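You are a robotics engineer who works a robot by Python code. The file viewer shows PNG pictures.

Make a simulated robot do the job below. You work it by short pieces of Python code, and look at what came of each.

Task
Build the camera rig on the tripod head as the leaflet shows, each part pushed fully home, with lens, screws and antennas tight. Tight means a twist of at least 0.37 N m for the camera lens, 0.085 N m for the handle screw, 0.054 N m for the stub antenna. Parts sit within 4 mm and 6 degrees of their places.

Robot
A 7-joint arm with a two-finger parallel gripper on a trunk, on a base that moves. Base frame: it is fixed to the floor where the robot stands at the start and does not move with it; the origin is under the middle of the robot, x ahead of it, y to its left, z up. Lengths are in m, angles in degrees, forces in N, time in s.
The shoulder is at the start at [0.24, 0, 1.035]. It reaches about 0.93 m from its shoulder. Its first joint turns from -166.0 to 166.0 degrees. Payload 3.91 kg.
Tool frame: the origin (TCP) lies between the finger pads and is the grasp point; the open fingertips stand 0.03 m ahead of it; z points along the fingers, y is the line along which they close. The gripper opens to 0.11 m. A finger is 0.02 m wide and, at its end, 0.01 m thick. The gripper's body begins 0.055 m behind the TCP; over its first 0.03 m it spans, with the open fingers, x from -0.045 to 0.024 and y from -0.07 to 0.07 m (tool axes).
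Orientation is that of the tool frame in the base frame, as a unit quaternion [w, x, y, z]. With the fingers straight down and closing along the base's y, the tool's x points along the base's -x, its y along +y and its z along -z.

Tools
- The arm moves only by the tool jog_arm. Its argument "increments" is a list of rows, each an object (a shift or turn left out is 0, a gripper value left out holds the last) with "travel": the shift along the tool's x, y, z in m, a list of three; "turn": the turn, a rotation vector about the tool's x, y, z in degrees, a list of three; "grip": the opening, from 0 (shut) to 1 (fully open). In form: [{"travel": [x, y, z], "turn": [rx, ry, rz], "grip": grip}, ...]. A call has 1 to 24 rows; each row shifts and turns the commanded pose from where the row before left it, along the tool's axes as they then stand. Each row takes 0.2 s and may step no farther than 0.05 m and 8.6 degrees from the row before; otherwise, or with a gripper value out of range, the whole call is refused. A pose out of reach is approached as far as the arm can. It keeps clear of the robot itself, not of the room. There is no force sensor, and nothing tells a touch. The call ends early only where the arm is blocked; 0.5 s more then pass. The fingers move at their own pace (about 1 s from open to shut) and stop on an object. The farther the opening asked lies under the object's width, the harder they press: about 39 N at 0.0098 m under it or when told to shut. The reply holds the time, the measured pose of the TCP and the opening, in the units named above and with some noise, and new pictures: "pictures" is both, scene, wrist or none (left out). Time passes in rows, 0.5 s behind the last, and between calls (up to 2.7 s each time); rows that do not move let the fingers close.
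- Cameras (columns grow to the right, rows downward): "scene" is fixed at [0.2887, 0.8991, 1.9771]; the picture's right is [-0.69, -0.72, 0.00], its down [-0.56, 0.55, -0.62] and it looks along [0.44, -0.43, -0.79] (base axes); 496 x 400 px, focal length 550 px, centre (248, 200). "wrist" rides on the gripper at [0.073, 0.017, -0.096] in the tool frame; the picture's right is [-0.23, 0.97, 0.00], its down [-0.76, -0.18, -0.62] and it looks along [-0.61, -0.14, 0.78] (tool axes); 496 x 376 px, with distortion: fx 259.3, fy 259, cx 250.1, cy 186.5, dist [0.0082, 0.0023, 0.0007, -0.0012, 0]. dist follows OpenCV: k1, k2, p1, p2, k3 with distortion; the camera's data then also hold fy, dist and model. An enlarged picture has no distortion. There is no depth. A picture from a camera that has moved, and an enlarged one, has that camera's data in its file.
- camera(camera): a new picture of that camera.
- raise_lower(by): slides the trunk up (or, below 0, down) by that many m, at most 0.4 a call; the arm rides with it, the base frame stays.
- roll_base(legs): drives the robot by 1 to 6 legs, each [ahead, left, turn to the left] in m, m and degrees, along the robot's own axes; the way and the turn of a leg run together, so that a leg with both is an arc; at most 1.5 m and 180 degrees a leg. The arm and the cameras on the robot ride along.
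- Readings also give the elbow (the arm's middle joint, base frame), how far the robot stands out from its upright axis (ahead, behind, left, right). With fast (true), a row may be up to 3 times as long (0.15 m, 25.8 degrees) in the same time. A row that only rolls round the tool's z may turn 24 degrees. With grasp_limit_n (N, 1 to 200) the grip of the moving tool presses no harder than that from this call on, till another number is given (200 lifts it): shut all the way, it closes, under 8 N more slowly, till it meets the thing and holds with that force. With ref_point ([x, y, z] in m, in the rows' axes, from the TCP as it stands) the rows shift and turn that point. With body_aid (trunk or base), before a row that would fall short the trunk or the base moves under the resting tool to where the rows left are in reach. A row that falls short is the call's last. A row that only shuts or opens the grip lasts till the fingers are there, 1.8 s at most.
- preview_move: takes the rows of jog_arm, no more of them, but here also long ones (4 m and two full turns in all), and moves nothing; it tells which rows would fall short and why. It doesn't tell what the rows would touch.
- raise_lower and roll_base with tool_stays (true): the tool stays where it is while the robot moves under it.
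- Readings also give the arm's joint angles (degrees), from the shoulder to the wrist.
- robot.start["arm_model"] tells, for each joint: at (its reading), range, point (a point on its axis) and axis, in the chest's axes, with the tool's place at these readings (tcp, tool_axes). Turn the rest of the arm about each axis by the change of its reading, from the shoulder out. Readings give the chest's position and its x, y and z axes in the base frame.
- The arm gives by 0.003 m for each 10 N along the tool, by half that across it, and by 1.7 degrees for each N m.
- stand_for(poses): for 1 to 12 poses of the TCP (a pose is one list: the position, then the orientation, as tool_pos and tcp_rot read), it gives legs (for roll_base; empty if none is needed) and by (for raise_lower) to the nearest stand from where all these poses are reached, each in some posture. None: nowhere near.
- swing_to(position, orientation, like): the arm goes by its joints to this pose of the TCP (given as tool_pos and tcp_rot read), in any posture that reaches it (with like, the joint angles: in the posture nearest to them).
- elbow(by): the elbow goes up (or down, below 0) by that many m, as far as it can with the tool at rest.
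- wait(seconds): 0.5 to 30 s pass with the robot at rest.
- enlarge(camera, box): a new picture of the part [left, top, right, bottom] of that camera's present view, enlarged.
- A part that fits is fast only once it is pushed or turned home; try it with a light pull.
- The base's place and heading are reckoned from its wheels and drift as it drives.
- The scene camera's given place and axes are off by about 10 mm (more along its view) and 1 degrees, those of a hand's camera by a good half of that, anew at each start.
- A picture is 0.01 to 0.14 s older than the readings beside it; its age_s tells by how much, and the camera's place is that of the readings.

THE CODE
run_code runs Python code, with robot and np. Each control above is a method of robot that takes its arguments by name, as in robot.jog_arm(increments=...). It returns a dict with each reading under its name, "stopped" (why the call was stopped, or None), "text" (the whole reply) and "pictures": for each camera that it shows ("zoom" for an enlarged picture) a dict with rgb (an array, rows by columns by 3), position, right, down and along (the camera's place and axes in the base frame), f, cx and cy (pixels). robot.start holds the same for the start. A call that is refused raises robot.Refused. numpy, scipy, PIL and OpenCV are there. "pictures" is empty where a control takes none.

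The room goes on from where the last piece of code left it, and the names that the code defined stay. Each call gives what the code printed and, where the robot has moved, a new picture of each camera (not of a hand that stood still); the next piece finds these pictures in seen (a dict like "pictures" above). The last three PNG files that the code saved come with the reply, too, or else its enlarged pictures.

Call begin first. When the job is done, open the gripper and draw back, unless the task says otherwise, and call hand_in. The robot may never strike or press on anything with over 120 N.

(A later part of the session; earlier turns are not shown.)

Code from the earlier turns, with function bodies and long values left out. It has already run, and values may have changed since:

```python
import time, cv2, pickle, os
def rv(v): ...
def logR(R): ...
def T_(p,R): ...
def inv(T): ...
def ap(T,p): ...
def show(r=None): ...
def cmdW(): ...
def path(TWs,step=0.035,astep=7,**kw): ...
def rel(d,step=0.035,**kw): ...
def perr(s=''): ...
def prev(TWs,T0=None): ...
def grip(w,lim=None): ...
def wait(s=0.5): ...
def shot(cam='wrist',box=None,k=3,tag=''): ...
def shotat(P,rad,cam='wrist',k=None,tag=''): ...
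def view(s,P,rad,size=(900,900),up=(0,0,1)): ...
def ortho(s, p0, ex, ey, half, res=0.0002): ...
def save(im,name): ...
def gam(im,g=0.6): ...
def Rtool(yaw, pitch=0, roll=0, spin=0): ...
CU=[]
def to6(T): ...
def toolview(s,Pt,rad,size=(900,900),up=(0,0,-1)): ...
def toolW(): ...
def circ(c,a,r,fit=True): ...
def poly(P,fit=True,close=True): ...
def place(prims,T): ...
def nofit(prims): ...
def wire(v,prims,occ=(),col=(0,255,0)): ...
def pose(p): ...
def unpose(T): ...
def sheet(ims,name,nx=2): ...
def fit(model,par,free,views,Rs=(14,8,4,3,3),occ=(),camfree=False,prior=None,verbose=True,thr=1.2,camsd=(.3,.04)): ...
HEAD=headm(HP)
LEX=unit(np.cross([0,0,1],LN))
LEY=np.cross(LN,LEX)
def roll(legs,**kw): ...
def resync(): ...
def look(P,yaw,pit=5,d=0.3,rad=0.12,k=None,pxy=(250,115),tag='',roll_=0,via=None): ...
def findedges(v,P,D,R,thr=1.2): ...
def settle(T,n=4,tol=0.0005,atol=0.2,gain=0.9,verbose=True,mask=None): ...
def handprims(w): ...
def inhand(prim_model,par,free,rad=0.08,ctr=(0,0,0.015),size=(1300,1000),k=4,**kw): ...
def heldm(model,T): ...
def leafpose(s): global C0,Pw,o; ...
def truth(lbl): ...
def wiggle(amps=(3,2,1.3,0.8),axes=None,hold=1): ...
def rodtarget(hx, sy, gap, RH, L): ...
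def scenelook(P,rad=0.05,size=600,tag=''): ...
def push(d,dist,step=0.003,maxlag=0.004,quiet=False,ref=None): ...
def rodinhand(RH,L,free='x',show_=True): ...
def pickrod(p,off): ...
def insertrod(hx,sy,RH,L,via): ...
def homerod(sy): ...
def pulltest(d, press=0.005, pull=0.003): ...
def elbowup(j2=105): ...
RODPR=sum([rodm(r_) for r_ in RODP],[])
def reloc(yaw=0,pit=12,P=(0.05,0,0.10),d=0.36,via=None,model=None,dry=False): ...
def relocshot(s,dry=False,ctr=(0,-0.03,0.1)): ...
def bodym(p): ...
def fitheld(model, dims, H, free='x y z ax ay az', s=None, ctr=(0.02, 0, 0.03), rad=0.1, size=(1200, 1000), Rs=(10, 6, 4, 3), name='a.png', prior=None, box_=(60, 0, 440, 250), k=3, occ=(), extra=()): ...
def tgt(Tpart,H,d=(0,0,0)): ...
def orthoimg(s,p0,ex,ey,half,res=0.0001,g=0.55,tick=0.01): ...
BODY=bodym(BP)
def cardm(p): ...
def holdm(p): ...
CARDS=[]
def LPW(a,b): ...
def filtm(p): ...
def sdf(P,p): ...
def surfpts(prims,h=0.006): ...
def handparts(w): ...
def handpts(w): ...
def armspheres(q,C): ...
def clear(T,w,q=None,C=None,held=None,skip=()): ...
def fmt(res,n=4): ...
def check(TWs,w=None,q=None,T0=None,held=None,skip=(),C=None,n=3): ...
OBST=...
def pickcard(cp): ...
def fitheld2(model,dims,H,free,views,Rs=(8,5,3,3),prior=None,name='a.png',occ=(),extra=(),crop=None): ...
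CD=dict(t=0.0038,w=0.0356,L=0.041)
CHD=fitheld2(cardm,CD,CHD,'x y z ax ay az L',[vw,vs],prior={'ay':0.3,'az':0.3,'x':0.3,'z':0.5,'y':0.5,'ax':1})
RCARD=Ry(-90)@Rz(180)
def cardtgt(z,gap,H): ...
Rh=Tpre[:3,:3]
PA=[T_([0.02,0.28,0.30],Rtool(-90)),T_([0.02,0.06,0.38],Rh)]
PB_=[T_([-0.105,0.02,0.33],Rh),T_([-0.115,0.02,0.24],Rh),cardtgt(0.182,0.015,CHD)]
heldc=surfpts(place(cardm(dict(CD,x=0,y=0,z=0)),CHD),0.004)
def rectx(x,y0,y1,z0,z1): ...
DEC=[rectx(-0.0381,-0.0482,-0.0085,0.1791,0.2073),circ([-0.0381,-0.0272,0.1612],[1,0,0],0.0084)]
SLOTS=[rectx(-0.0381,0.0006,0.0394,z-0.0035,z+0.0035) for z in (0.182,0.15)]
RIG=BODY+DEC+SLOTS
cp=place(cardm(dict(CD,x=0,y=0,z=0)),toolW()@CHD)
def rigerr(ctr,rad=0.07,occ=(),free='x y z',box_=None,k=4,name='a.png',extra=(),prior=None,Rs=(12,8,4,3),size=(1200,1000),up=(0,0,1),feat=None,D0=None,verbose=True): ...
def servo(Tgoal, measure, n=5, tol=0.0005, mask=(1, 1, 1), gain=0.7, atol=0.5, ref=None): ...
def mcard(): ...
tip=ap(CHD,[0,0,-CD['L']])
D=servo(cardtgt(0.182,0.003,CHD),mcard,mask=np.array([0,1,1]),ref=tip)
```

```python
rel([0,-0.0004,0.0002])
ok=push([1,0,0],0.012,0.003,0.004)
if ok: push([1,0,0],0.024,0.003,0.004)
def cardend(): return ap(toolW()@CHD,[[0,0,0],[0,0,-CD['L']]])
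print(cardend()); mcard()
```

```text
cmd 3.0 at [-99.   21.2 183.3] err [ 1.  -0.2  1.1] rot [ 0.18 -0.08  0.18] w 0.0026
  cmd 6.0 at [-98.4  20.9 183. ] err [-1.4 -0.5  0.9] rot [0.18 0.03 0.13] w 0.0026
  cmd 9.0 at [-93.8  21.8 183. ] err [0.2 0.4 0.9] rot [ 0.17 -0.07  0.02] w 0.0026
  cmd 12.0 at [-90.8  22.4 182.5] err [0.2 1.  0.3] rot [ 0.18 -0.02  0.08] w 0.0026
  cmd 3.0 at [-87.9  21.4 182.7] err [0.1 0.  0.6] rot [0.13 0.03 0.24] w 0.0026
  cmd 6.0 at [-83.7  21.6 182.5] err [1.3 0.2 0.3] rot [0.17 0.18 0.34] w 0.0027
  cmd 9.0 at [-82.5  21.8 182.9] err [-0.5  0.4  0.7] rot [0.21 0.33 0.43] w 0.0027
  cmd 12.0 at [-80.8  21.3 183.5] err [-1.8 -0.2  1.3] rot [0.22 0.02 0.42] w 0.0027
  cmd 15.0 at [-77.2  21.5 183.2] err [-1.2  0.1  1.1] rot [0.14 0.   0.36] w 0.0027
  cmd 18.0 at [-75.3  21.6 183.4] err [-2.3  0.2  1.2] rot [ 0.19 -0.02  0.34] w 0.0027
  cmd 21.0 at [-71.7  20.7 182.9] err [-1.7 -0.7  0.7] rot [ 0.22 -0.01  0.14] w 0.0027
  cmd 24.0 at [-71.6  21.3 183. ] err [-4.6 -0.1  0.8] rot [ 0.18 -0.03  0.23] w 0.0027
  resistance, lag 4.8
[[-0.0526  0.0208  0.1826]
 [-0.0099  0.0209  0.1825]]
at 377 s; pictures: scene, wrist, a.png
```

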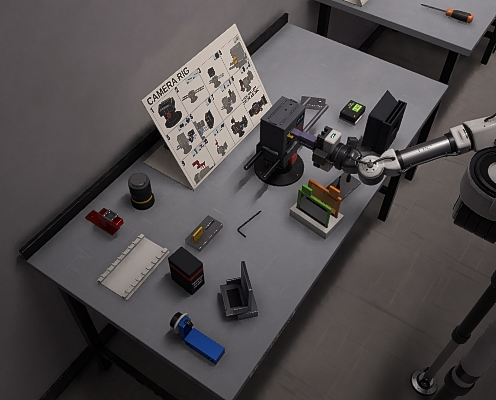

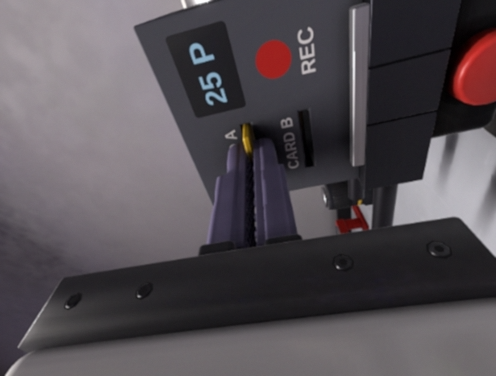

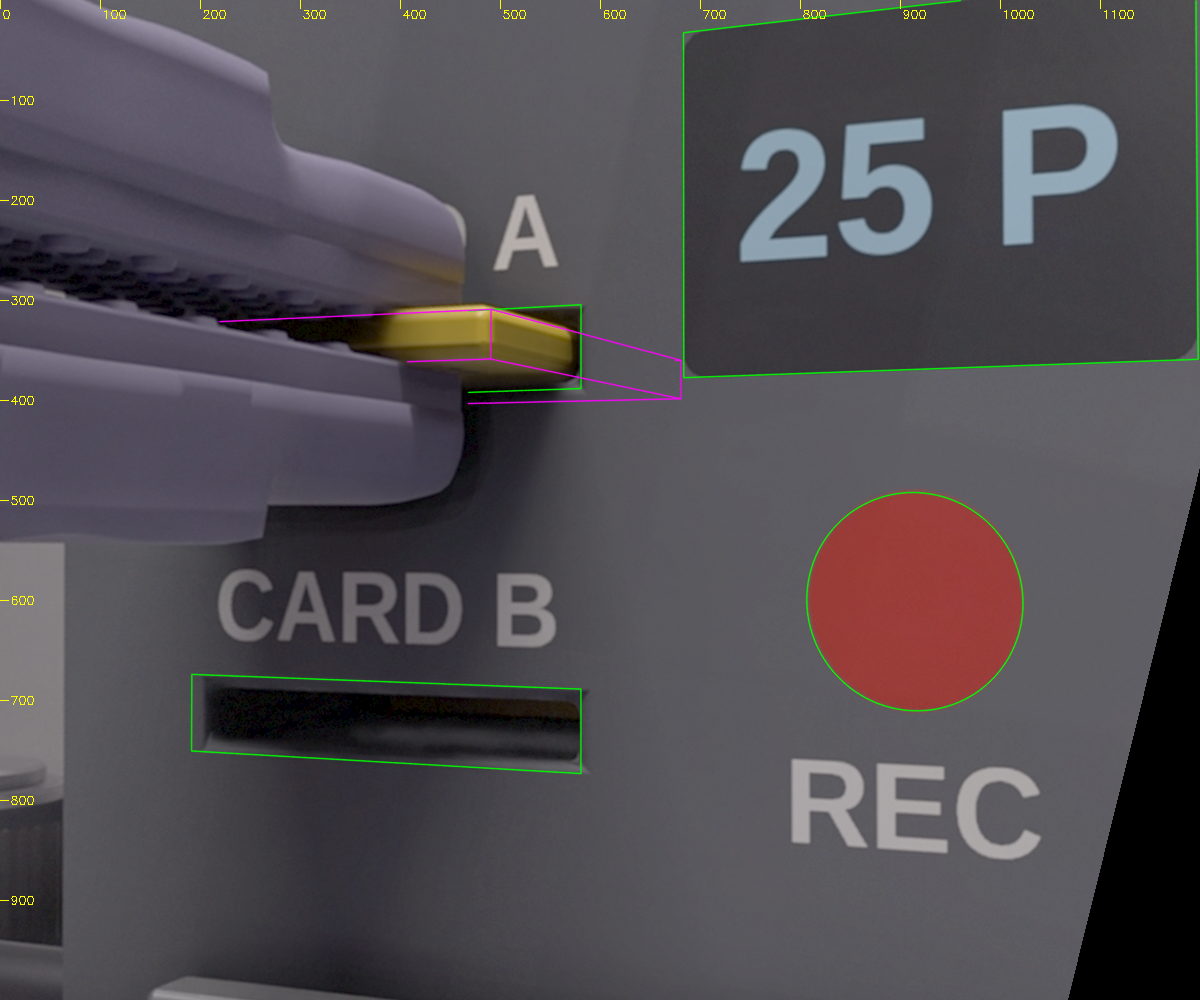

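```python
ok=pulltest([1,0,0],0.008,0.004); print(cardend())
if ok:
    grip(0.014); rel([-0.035,0,0],0.012); 
    path([T_([-0.115,0.02,0.24],Rh),T_([-0.105,0.02,0.33],Rh),PA[1],PA[0]],0.035,6); wait(); perr()
```

```text
pulltest: pressed 0.1 pulled -2.9 pressed 0.2 rest -0.2
[[-0.0528  0.0207  0.1819]
 [-0.0101  0.0208  0.1819]]
at 380 s; pictures: scene, wrist
```

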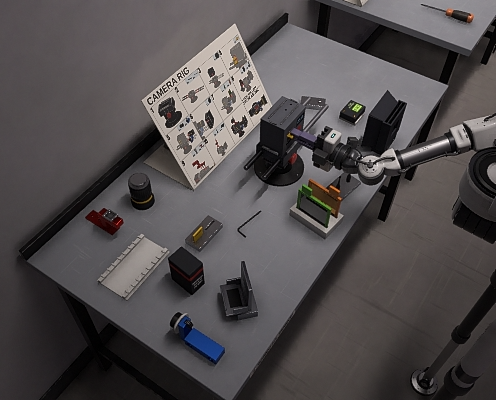

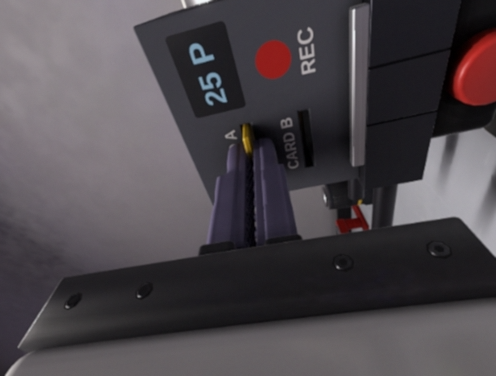

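```python
push([1,0,0],0.010,0.0025,0.1)
push([-1,0,0],0.008,0.008,0.1)
push([-1,0,0],0.007,0.0007,0.1)
```

```text
cmd 2.5 at [-71.5  21.3 182.2] err [-2.4 -0.1  0. ] rot [ 0.19 -0.12  0.26] w 0.0026
  cmd 5.0 at [-71.4  21.4 182.2] err [-4.8  0.   0. ] rot [ 0.21 -0.04  0.28] w 0.0026
  cmd 7.5 at [-71.3  21.5 182.6] err [-7.2  0.1  0.4] rot [ 0.22 -0.04  0.27] w 0.0026
  cmd 10.0 at [-71.3  21.5 182.5] err [-9.7  0.1  0.4] rot [ 0.24 -0.02  0.25] w 0.0026
  cmd 8.0 at [-71.5  21.  182.3] err [-1.9 -0.4  0.1] rot [ 0.19 -0.25  0.33] w 0.0026
  cmd 0.7 at [-71.5  21.2 182.2] err [-1.2 -0.3  0. ] rot [ 0.22 -0.26  0.32] w 0.0026
  cmd 1.4 at [-71.5  21.3 182.2] err [-0.5 -0.1  0. ] rot [ 0.15 -0.25  0.28] w 0.0026
  cmd 2.1 at [-71.5  21.3 182.2] err [ 0.2 -0.1 -0. ] rot [ 0.11 -0.32  0.27] w 0.0026
  cmd 2.8 at [-71.   21.  182.1] err [ 1.4 -0.4 -0. ] rot [ 0.1  -0.22  0.16] w 0.0026
  cmd 3.5 at [-71.1  21.  182.3] err [ 2.  -0.4  0.1] rot [ 0.19 -0.18  0.12] w 0.0027
  cmd 4.2 at [-71.3  20.8 182.3] err [ 2.5 -0.6  0.1] rot [ 0.17 -0.17  0.13] w 0.0027
  cmd 4.9 at [-73.   20.9 182.4] err [ 1.5 -0.5  0.3] rot [ 0.13 -0.2   0.08] w 0.0027
  cmd 5.6 at [-73.2  20.9 182.5] err [ 2.  -0.6  0.3] rot [ 0.14 -0.21  0.1 ] w 0.0027
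  cmd 6.3 at [-73.5  20.8 182.3] err [ 2.4 -0.6  0.1] rot [ 0.17 -0.17  0.15] w 0.0027
  cmd 7.0 at [-74.8  20.9 182.1] err [ 1.8 -0.5 -0.1] rot [ 0.17 -0.2   0.15] w 0.0027
at 386 s; pictures: scene, wrist
```

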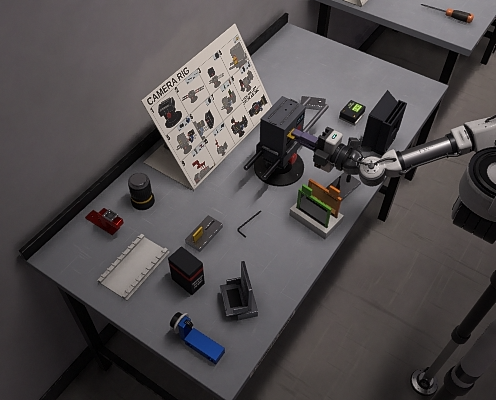

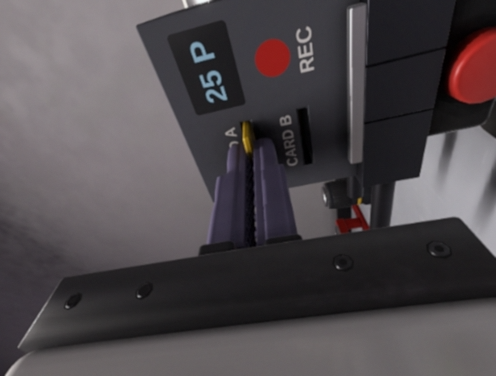

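```python
push([1,0,0],0.012,0.004,0.1)
push([-1,0,0],0.006,0.006,0.1)
im=gam(ortho(CU[0],LPW(0.135,-0.083),LEX,LEY,(0.054,0.03),0.00006),0.7).copy()
for x in range(0,im.shape[1],100): cv2.line(im,(x,0),(x,10),(255,0,0),1); cv2.putText(im,str(x),(x+2,22),0,0.45,(255,0,0),1)
for y in range(100,im.shape[0],100): cv2.line(im,(0,y),(10,y),(255,0,0),1); cv2.putText(im,str(y),(12,y+4),0,0.45,(255,0,0),1)
save(im,'a.png')
```

```text
cmd 4.0 at [-74.7  21.4 182.4] err [-2.1 -0.   0.2] rot [ 0.21 -0.15  0.23] w 0.0027
  cmd 8.0 at [-70.6  20.9 183.4] err [-2.  -0.5  1.2] rot [ 0.01 -0.08  0.3 ] w 0.0027
  cmd 12.0 at [-70.7  21.1 183.4] err [-6.1 -0.4  1.2] rot [-0.07 -0.08  0.21] w 0.0027
  cmd 6.0 at [-71.   20.7 183.4] err [-0.4 -0.7  1.2] rot [-0.14 -0.2   0.16] w 0.0026
at 388 s; pictures: scene, wrist, a.png
```

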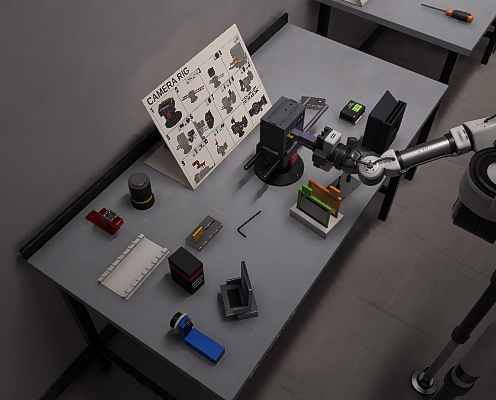

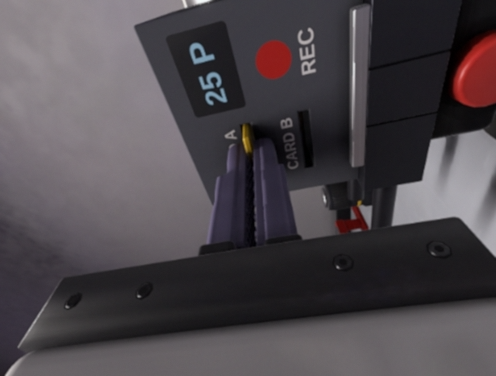

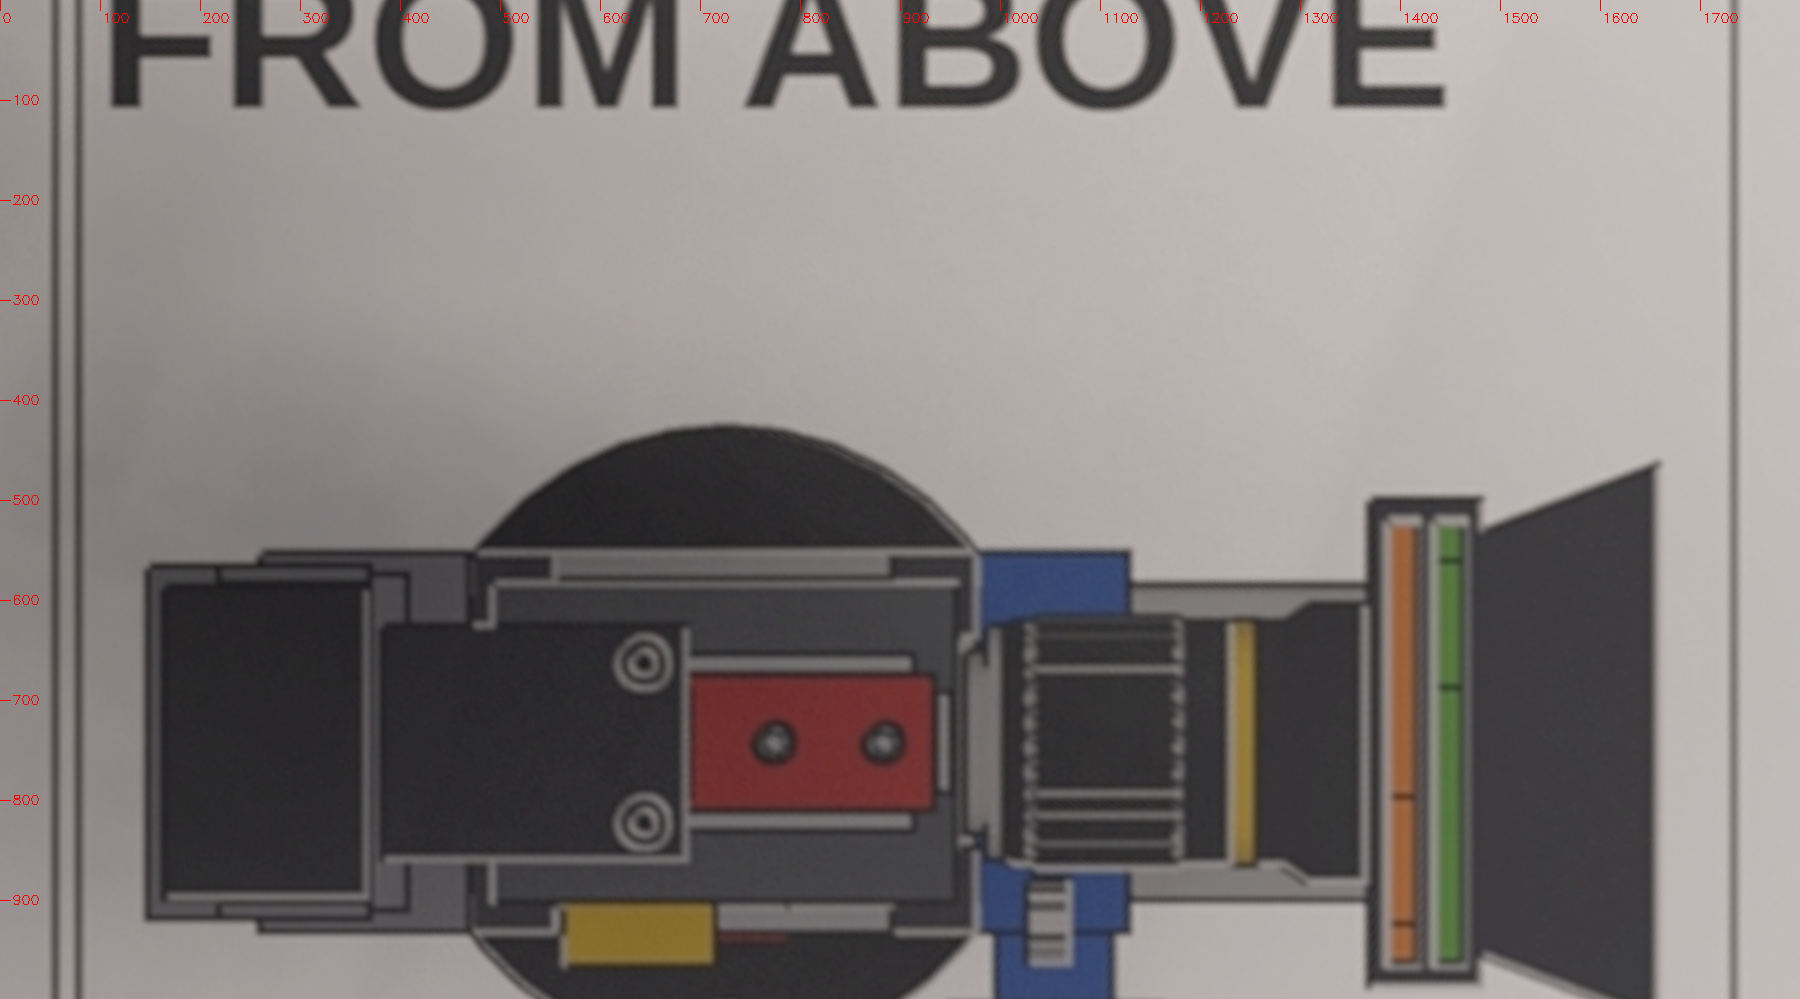

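```python
grip(0.014); rel([-0.04,0,0],0.012)
path([T_([-0.115,0.02,0.24],Rh),T_([-0.105,0.02,0.33],Rh),PA[1]],0.035,6); perr()
print(prev([PA[0]])); path([PA[0]],0.035,6); perr()
CARD_A=place(cardm(dict(t=0.004,w=0.036,L=0.043,x=0,y=0,z=0)),T_([-0.053,0.02,0.182],RCARD)); OBST['cards']=list(CARD_A)
def pickcard(cp):
    TC=pose(dict(cp,ay=0,ax=0,az=-1.0)); G=TC@T_([0,0,0.018],Rtool(-90)); Rg=G[:3,:3]
    P1=[T_(G[:3,3]+[0,0,0.15],Rg),T_(G[:3,3]+[0,0,0.025],Rg)]
    assert check(P1+[G],0.02)>0.005; t=prev(P1+[G]); assert t.startswith('every'),t
    path(P1[:1],0.04,8); grip(0.02); path(P1[1:],0.03); wait(); settle(P1[1],n=3,tol=0.0008,atol=0.4,gain=0.6)
    rel([0,0,-0.025],0.01); settle(G,n=2,tol=0.0008,atol=0.4,gain=0.6)
    w=grip(0.0); wait(); Tg=toolW(); perr('closed'); H=inv(Tg)@TC; print(to6(H)); H[1,3]=0
    rel([0,0,0.02],0.006); rel([0,0,0.06],0.02); wait(); perr()
    return H
CHD=pickcard(CARDS[0])
s=shot('wrist',box=[200,90,310,200],k=6); vw=toolview(s,(0,0,0.04),0.035,(900,900))[0]; vs=scenelook(ap(toolW(),[0,0,0.04]),0.04,400)
CD['L']=0.043
CHD=fitheld2(cardm,CD,CHD,'x y z ax ay az',[vw,vs],prior={'ay':0.3,'az':0.3,'x':0.3,'z':0.5,'y':0.5,'ax':0.5}); print(to6(CHD))
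```

```text
pos [0.0205 0.0593 0.3822] err mm [ 0.5 -0.7  2.2] deg [ 0.08 -0.05  0.12] w 0.014 J [78, 108, -100, 127, -7, -49, 25]
every row is in reach
 pos [0.0203 0.2812 0.2999] err mm [ 0.3  1.2 -0.1] deg [-0.09 -0.16  0.15] w 0.014 J [30, 100, -83, 80, 98, -98, 141]
  -> [0.036 0.348 0.215] [20, 93, -89, 74, 93, -92, 145] margin 18 | arm-body 161; arm-cards 193; arm-filters 195
  -> [0.036 0.348 0.09 ] [19, 84, -96, 72, 86, -83, 144] margin 24 | fingers-cardholder 41; fingers-table 60; fingers-battery 69
  -> [0.036 0.348 0.065] [19, 82, -97, 71, 85, -81, 144] margin 28 | fingers-cardholder 16; fingers-table 35; cam-battery 53
settled 2 [-0.18  0.38  0.29] [ 0.13 -0.08  0.  ]
settled 2 [ 0.01 -0.69 -0.05] [-0.15  0.02 -0.11]
closed pos [0.0361 0.349  0.0651] err mm [-1.3 -0.6  0.5] deg [-0.04 -0.14  0.19] w 0.0025 J [19, 82, -97, 71, 85, -81, 144]
[ -0.0008  -0.       0.018  127.0863 127.3324   0.1895]
 pos [0.0378 0.3488 0.1445] err mm [ 0.4 -0.8 -0.1] deg [-0.03 -0.13  0.21] w 0.0024 J [20, 89, -93, 74, 90, -86, 145]
fit n [67, 40] med px 0.45 x=-0.02(0.08) y=-0.31(0.11) z=-0.74(0.21) ax=0.22(0.11) ay=0.09(0.11) az=-0.19(0.22)
[  -0.0011   -0.        0.0188 -126.8541 -127.531    -0.0496]
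at 412 s; pictures: scene, wrist, a.png
```

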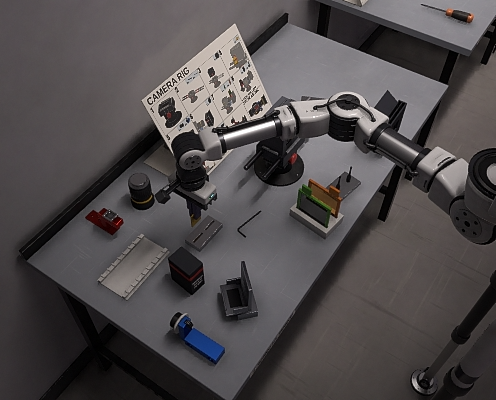

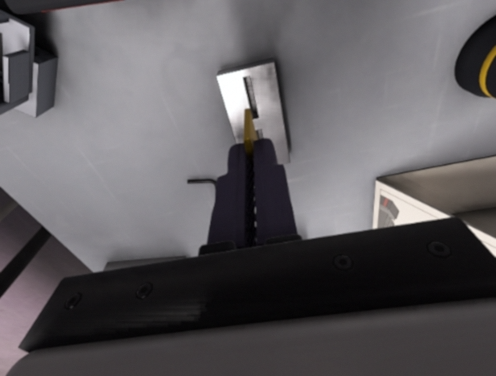

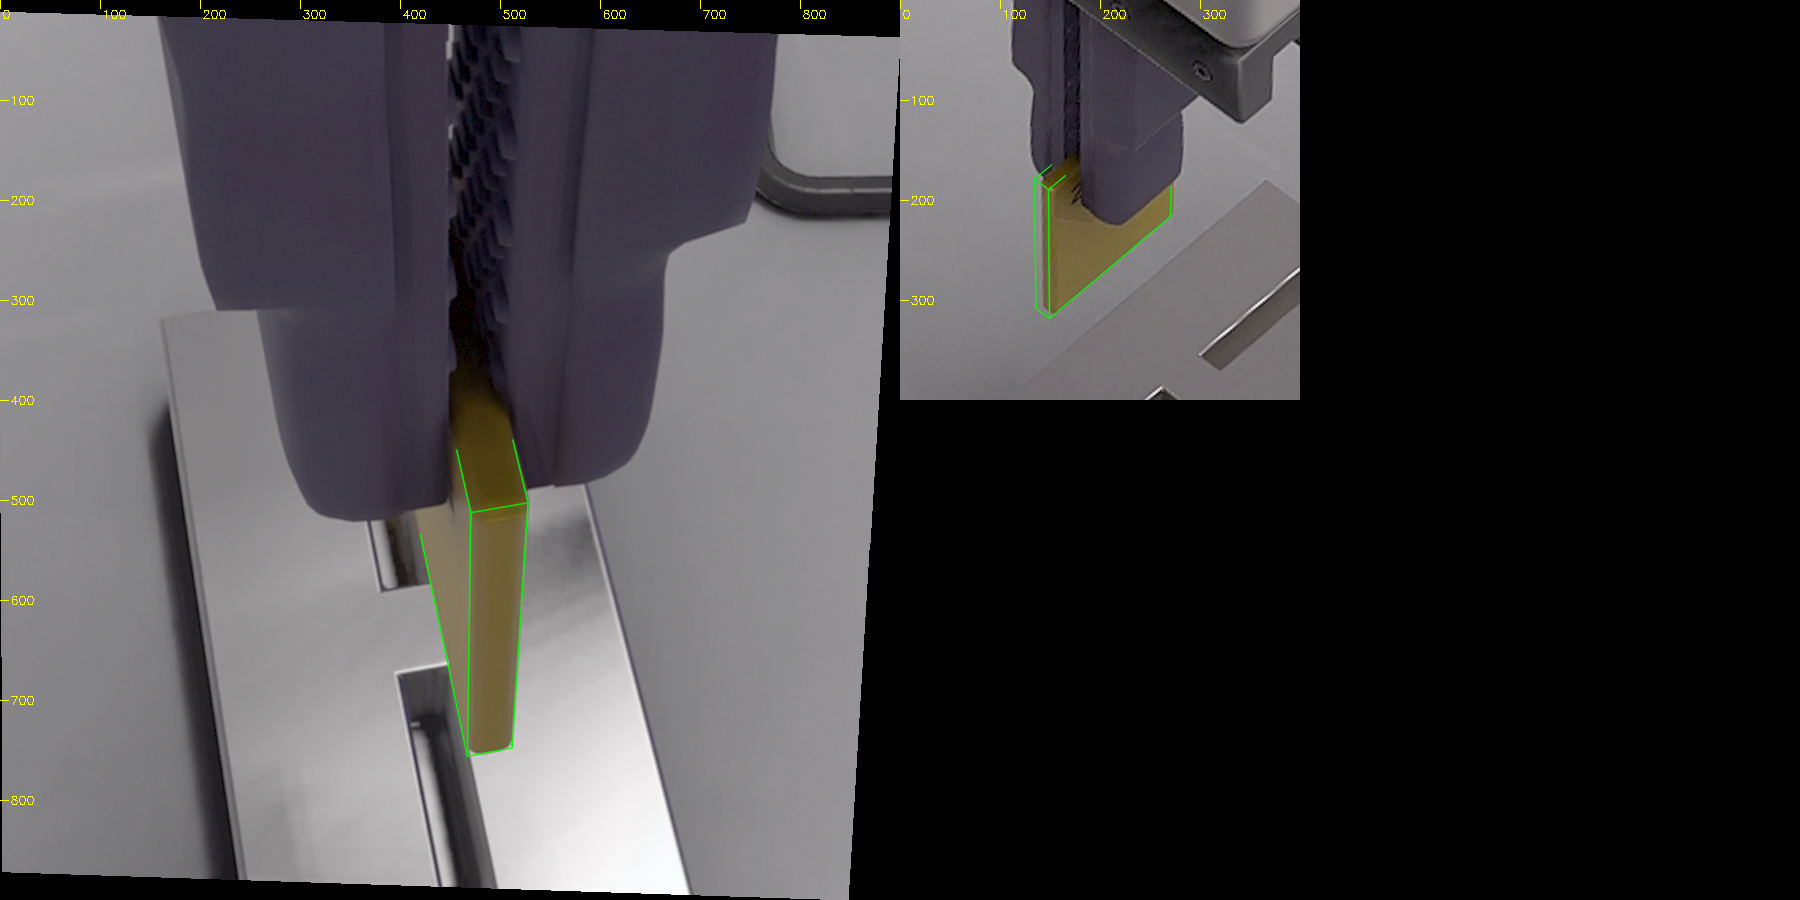

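```python
elbowup()
heldc=surfpts(place(cardm(dict(CD,x=0,y=0,z=0)),CHD),0.004)
path(PA,0.035,6); wait(); perr()
PB_=[T_([-0.105,0.02,0.33],Rh),T_([-0.117,0.02,0.24],Rh),cardtgt(0.20,0.025,CHD),cardtgt(0.151,0.025,CHD),cardtgt(0.151,0.010,CHD)]
assert check(PB_,0.004,held=heldc)>0.005; t=prev(PB_); assert t.startswith('every'),t
path(PB_[:2],0.03); path(PB_[2:],0.012); wait(); perr()
def mcard():
    cp=place(cardm(dict(CD,x=0,y=0,z=0)),toolW()@CHD)
    return rigerr([-0.038,0.0,0.165],0.05,occ=cp+CARD_A,extra=cp,feat=DEC+SLOTS,prior={'x':0.5,'y':2,'z':2},Rs=(20,10,5,3),verbose=False)
tip=ap(CHD,[0,0,-CD['L']])
D=servo(T_([0,-0.0004,0],np.eye(3))@cardtgt(0.150,0.003,CHD),mcard,mask=np.array([0,1,1]),ref=tip)
```

```text
J [14.5, 106.8, -119.8, 73.6, 116.5, -67.8, 140.2] elbow [-0.2073  0.1128  0.4725]
 pos [0.0188 0.0611 0.3795] err mm [-1.2  1.1 -0.5] deg [-0.17 -0.09 -0.14] w 0.0024 J [78, 108, -100, 127, -7, -50, 25]
  -> [-0.105  0.02   0.33 ] [100, 102, -105, 144, -23, -47, 26] margin 3 | arm-body 135; arm-cards 161; arm-filters 163
  -> [-0.117  0.02   0.24 ] [100, 90, -119, 141, -40, -48, 25] margin 3 | held-body 25; fingers-body 49; held-cards 54
  -> [-0.125  0.019  0.2  ] [101, 85, -125, 138, -49, -46, 26] margin 7 | held-cards 17; held-body 20; body-filters 39
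  -> [-0.125  0.019  0.151] [101, 80, -130, 132, -58, -45, 29] margin 11 | held-cards 10; body-filters 14; body-ants 17
  -> [-0.11   0.019  0.151] [99, 79, -128, 131, -56, -45, 28] margin 16 | held-body 10; body-filters 14; body-ants 17
 pos [-0.1092  0.0179  0.1511] err mm [ 0.6 -1.   0.1] deg [0.02 0.07 0.09] w 0.0024 J [99, 80, -128, 131, -56, -45, 28]
  servo 0 err mm [ 6.04  1.18 -0.97] [-0.02 -0.07 -0.09]
  servo 1 err mm [ 0.95 -0.34  0.23] [ 0.05 -0.07 -0.07]
at 428 s; pictures: scene, wrist, a.png
```

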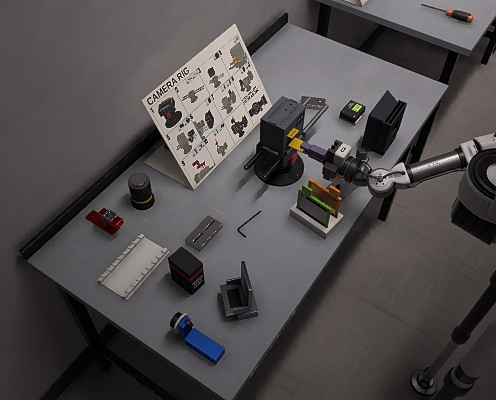

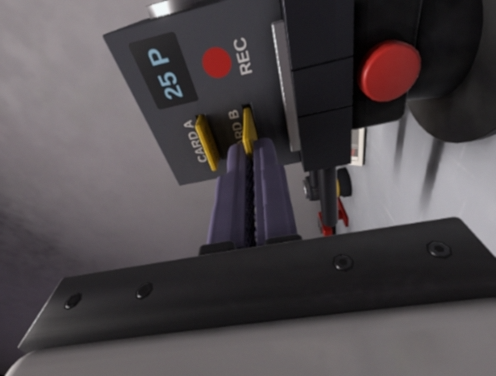

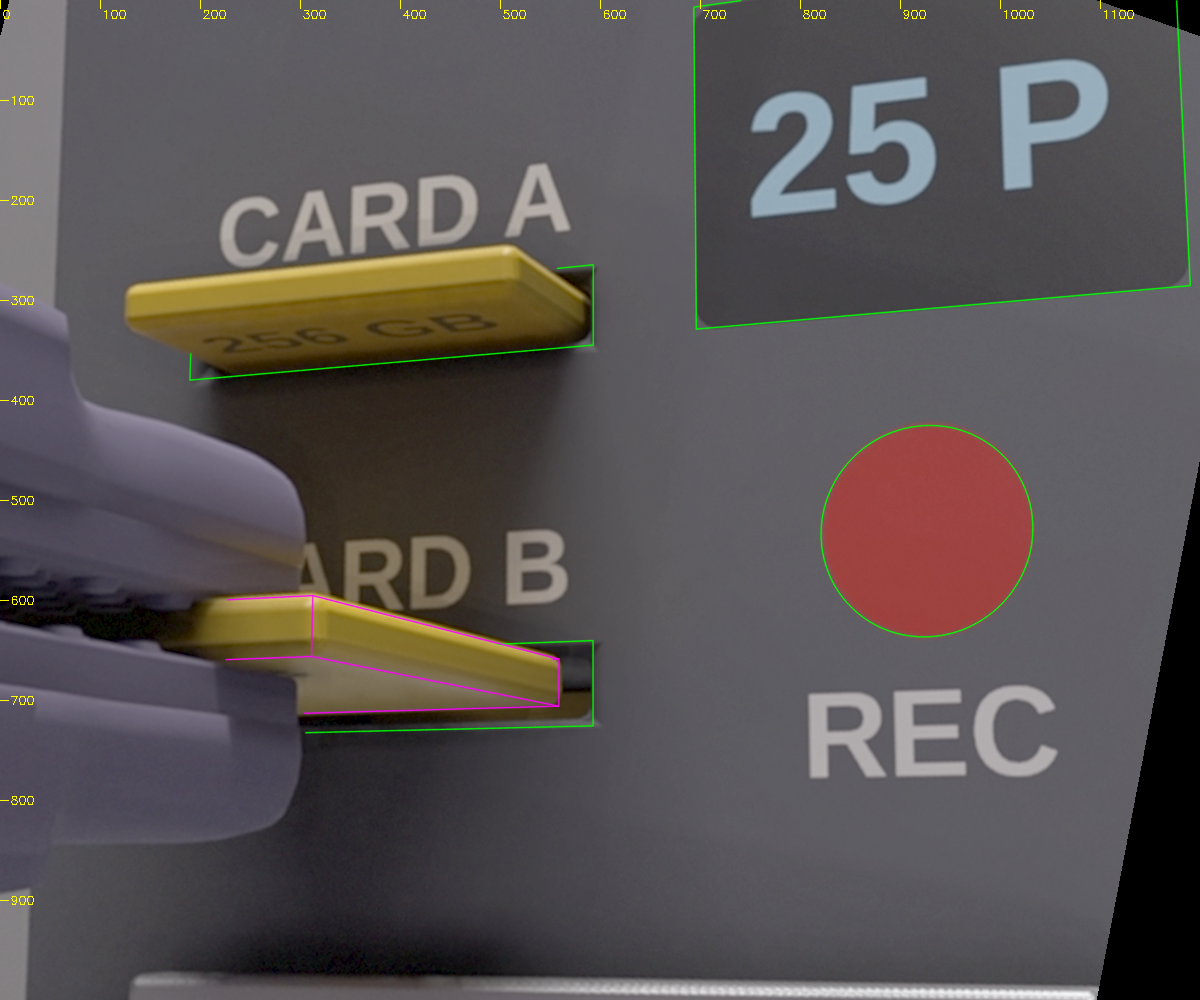

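```python
ok=push([1,0,0],0.012,0.003,0.004)
if ok: push([1,0,0],0.027,0.003,0.006)
print(cardend()); mcard()
```

```text
cmd 3.0 at [-100.9   18.9  149.9] err [-0.2 -1.2 -0.1] rot [-0.01  0.09  0.1 ] w 0.0024
  cmd 6.0 at [-97.8  19.5 150.8] err [-0.1 -0.6  0.7] rot [0.02 0.15 0.12] w 0.0024
  cmd 9.0 at [-93.8  19.3 150.8] err [ 1.  -0.8  0.7] rot [0.03 0.07 0.11] w 0.0024
  cmd 12.0 at [-91.1  19.8 151.1] err [ 0.6 -0.3  1. ] rot [-0.01  0.1   0.18] w 0.0024
  cmd 3.0 at [-88.4  18.8 150.4] err [ 0.3 -1.3  0.3] rot [0.04 0.12 0.34] w 0.0025
  cmd 6.0 at [-86.8  19.7 151.2] err [-1.  -0.4  1.1] rot [0.1  0.3  0.27] w 0.0025
  cmd 9.0 at [-83.1  19.4 150. ] err [-0.4 -0.7 -0. ] rot [0.02 0.13 0.31] w 0.0025
  cmd 12.0 at [-81.   18.8 150.6] err [-1.3 -1.3  0.5] rot [0.04 0.09 0.25] w 0.0025
  cmd 15.0 at [-79.4  19.4 150.8] err [-2.7 -0.7  0.7] rot [0.   0.05 0.23] w 0.0025
  cmd 18.0 at [-75.9  20.  150.2] err [-2.2 -0.1  0.1] rot [ 0.06 -0.1   0.24] w 0.0024
  cmd 21.0 at [-72.3  19.5 150.5] err [-1.5 -0.5  0.5] rot [-0.01 -0.13  0.22] w 0.0024
  cmd 24.0 at [-70.5  19.9 150.3] err [-2.7 -0.2  0.3] rot [-0.04 -0.11  0.31] w 0.0024
  cmd 27.0 at [-70.5  19.7 150.1] err [-5.7 -0.4  0. ] rot [0.09 0.11 0.2 ] w 0.0024
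  resistance, lag 6.3
[[-0.0517  0.0209  0.15  ]
 [-0.0087  0.021   0.15  ]]
at 434 s; pictures: scene, wrist, a.png
```

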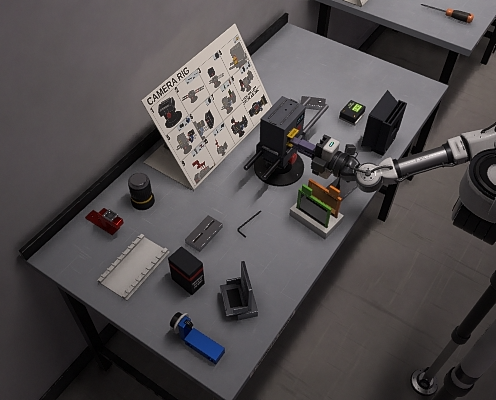

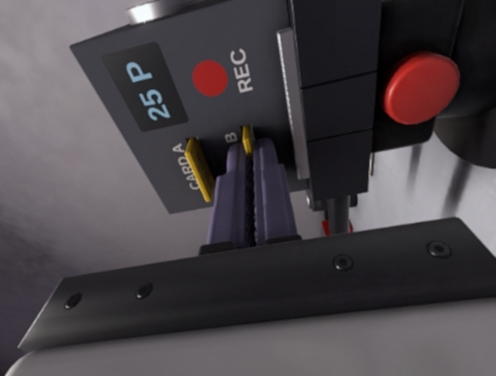

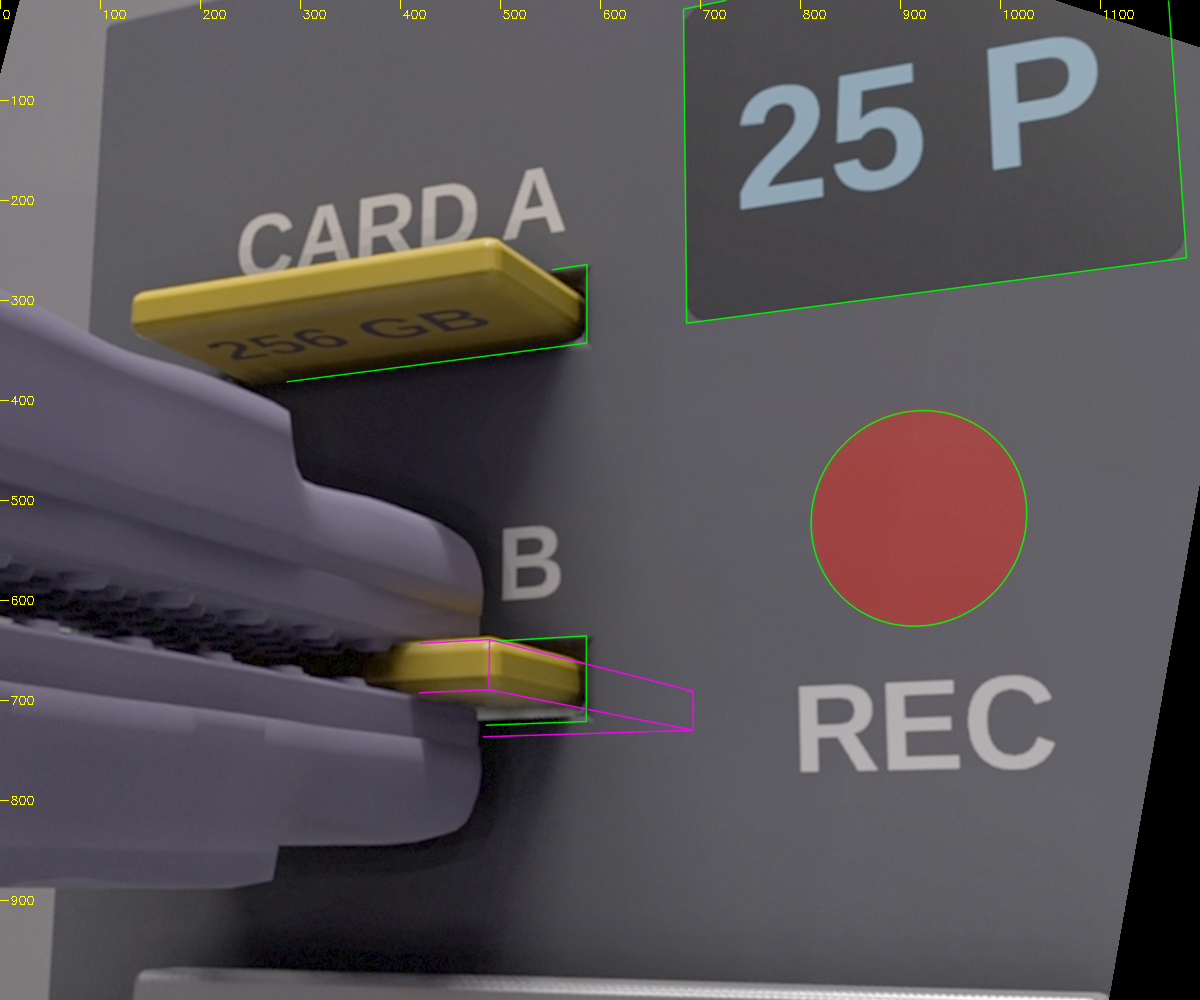

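```python
push([1,0,0],0.003,0.003,0.1); push([-1,0,0],0.007,0.007,0.1)
grip(0.012); rel([-0.04,0,0],0.012); wait()
D=rigerr([-0.038,0.0,0.165],0.05,feat=DEC+SLOTS,prior={'x':0.5,'y':2,'z':2},Rs=(20,10,5,3),name=None)
v=rigerr.v
for z in (0.182,0.15):
    m=lambda p: place(cardm(dict(t=0.0038,w=0.0356,L=0.014,x=0,y=0,z=0)),D@T_([p['x'],p['y'],p['z']],RCARD))
    fit(m,dict(x=-0.053,y=0.0196,z=z),'x y z',[v],Rs=(8,5,3),prior={'y':0.3})
save(v.draw(0.55),'a.png')
CARD_B=place(cardm(dict(t=0.004,w=0.036,L=0.043,x=0,y=0,z=0)),T_([-0.053,0.02,0.15],RCARD)); OBST['cards']=CARD_A+CARD_B; RIG+=nofit(CARD_A+CARD_B)
P1=[T_([-0.117,0.02,0.24],Rh),T_([-0.105,0.02,0.33],Rh),PA[1],T_([0.0,0.2,0.35],Rtool(-30))]; print(prev(P1))
path(P1[:1],0.02); path(P1[1:],0.035,6); perr()
```

```text
cmd 3.0 at [-70.3  19.6 150.2] err [-8.6 -0.5  0.2] rot [0.16 0.2  0.2 ] w 0.0024
  cmd 7.0 at [-70.7  19.9 150.4] err [-1.9 -0.2  0.4] rot [0.09 0.11 0.02] w 0.0024
fit n [141] med px 0.62 x=-0.82(0.18) y=1.09(0.04) z=0.69(0.04)
fit n [59] med px 0.60 x=-52.90(0.73) y=19.77(0.28) z=181.48(0.23)
fit n [105] med px 0.77 x=-53.03(0.28) y=19.11(0.14) z=149.63(0.04)
every row is in reach
 pos [0.0015 0.2007 0.3513] err mm [1.5 0.7 1.3] deg [-0.19 -0.11  0.39] w 0.0116 J [40, 103, -78, 84, 102, -103, 76]
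at 447 s; pictures: scene, wrist, a.png
```

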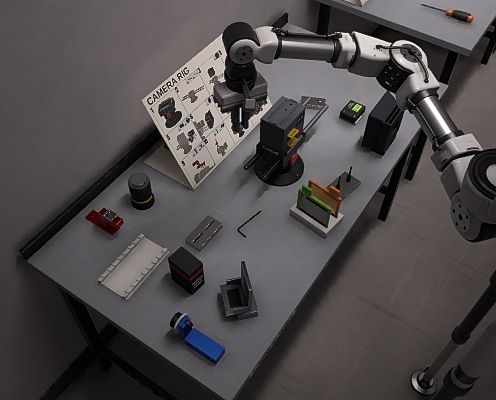

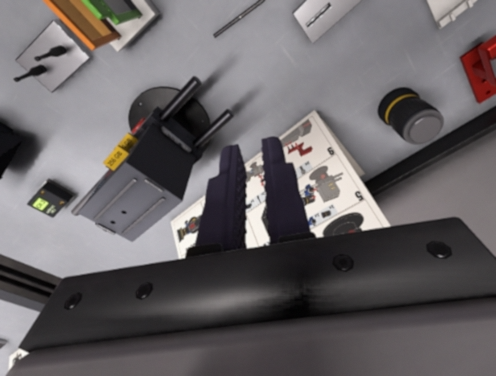

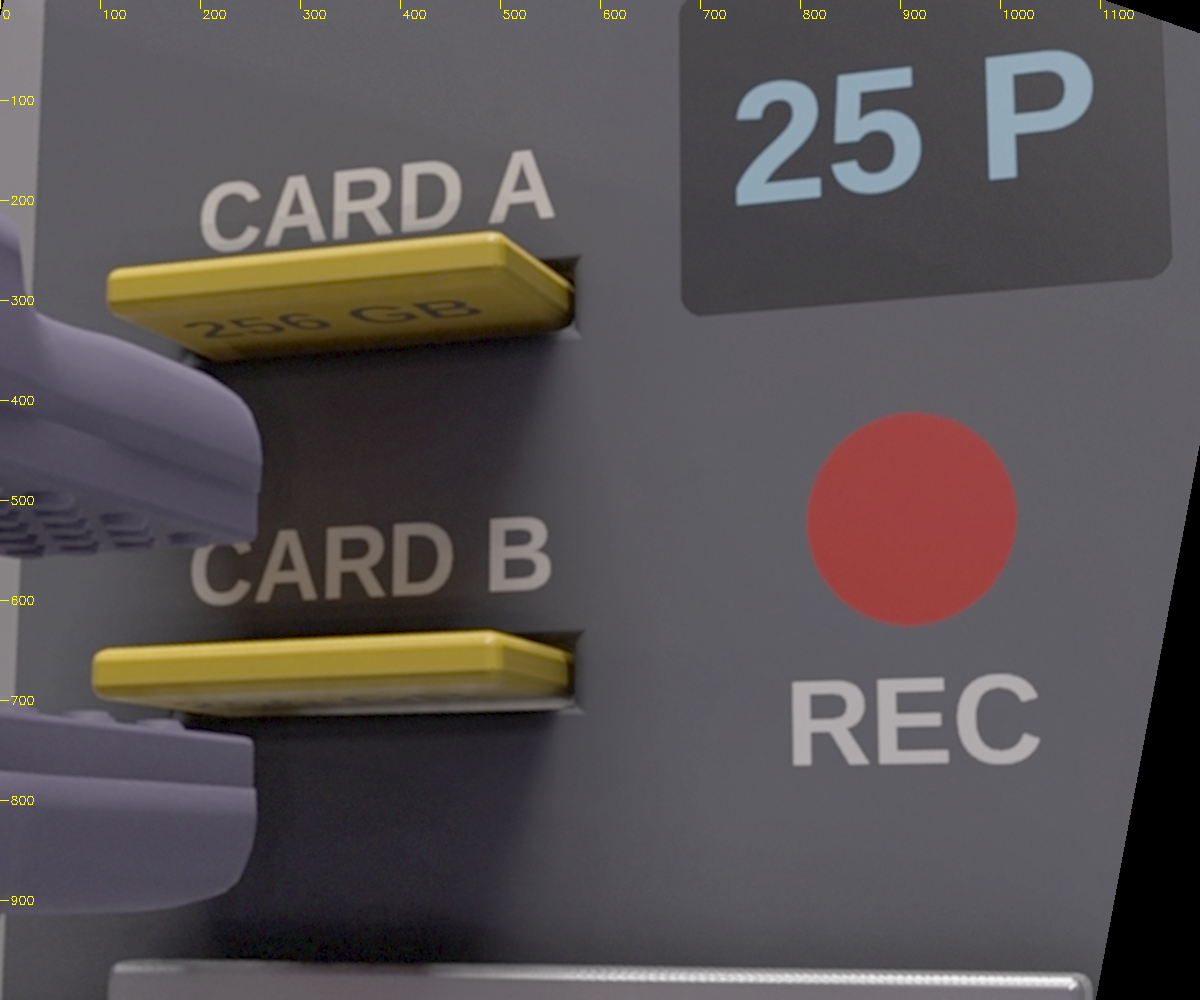

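```python
grip(0.11)
roll([[0.06,0,0]]); resync(); s=reloc(0,15,(0.03,0,0.13),0.40)
LC_=np.array([0.25,0.335,0.05])
s1=look(LC_,0,45,0.27,0.08,k=6,via=[T_([-0.03,0.28,0.33],Rtool(0,20))])
s2=look(LC_,-35,20,0.30,0.08,k=6)
LS=[s1,s2]; VS=[view(s,LC_,0.075,(900,900)) for s in LS if s]
sheet([v.draw(0.5) for v in VS],'a.png')
```

```text
base [-0.7332  0.1703] 0.1
look pos [-0.1101  0.0186  0.3688] err mm [-0.4  0.3 -1.1] deg [-0.22  0.   -0.03] w 0.1098 J [86, 96, -63, 123, 101, -98, 40]
leaflet 333 [-1.05  0.12 -0.06  0.12  0.06  0.03]
fit n [1264] med px 0.83 x=1.89(0.06) y=0.10(0.02) z=-1.05(0.09) az=0.03(0.03)
look pos [0.1253 0.343  0.1406] err mm [-3.3  0.7  2.5] deg [ 0.14  0.2  -0.18] w 0.1098 J [29, 90, -104, 100, 41, -67, 87]
look pos [0.1803 0.397  0.2036] err mm [0.8 0.7 0.4] deg [-0.2   0.06 -0.27] w 0.1098 J [4, 91, -90, 54, 71, -89, 85]
at 460 s; pictures: scene, wrist, loc.png, a.png
```

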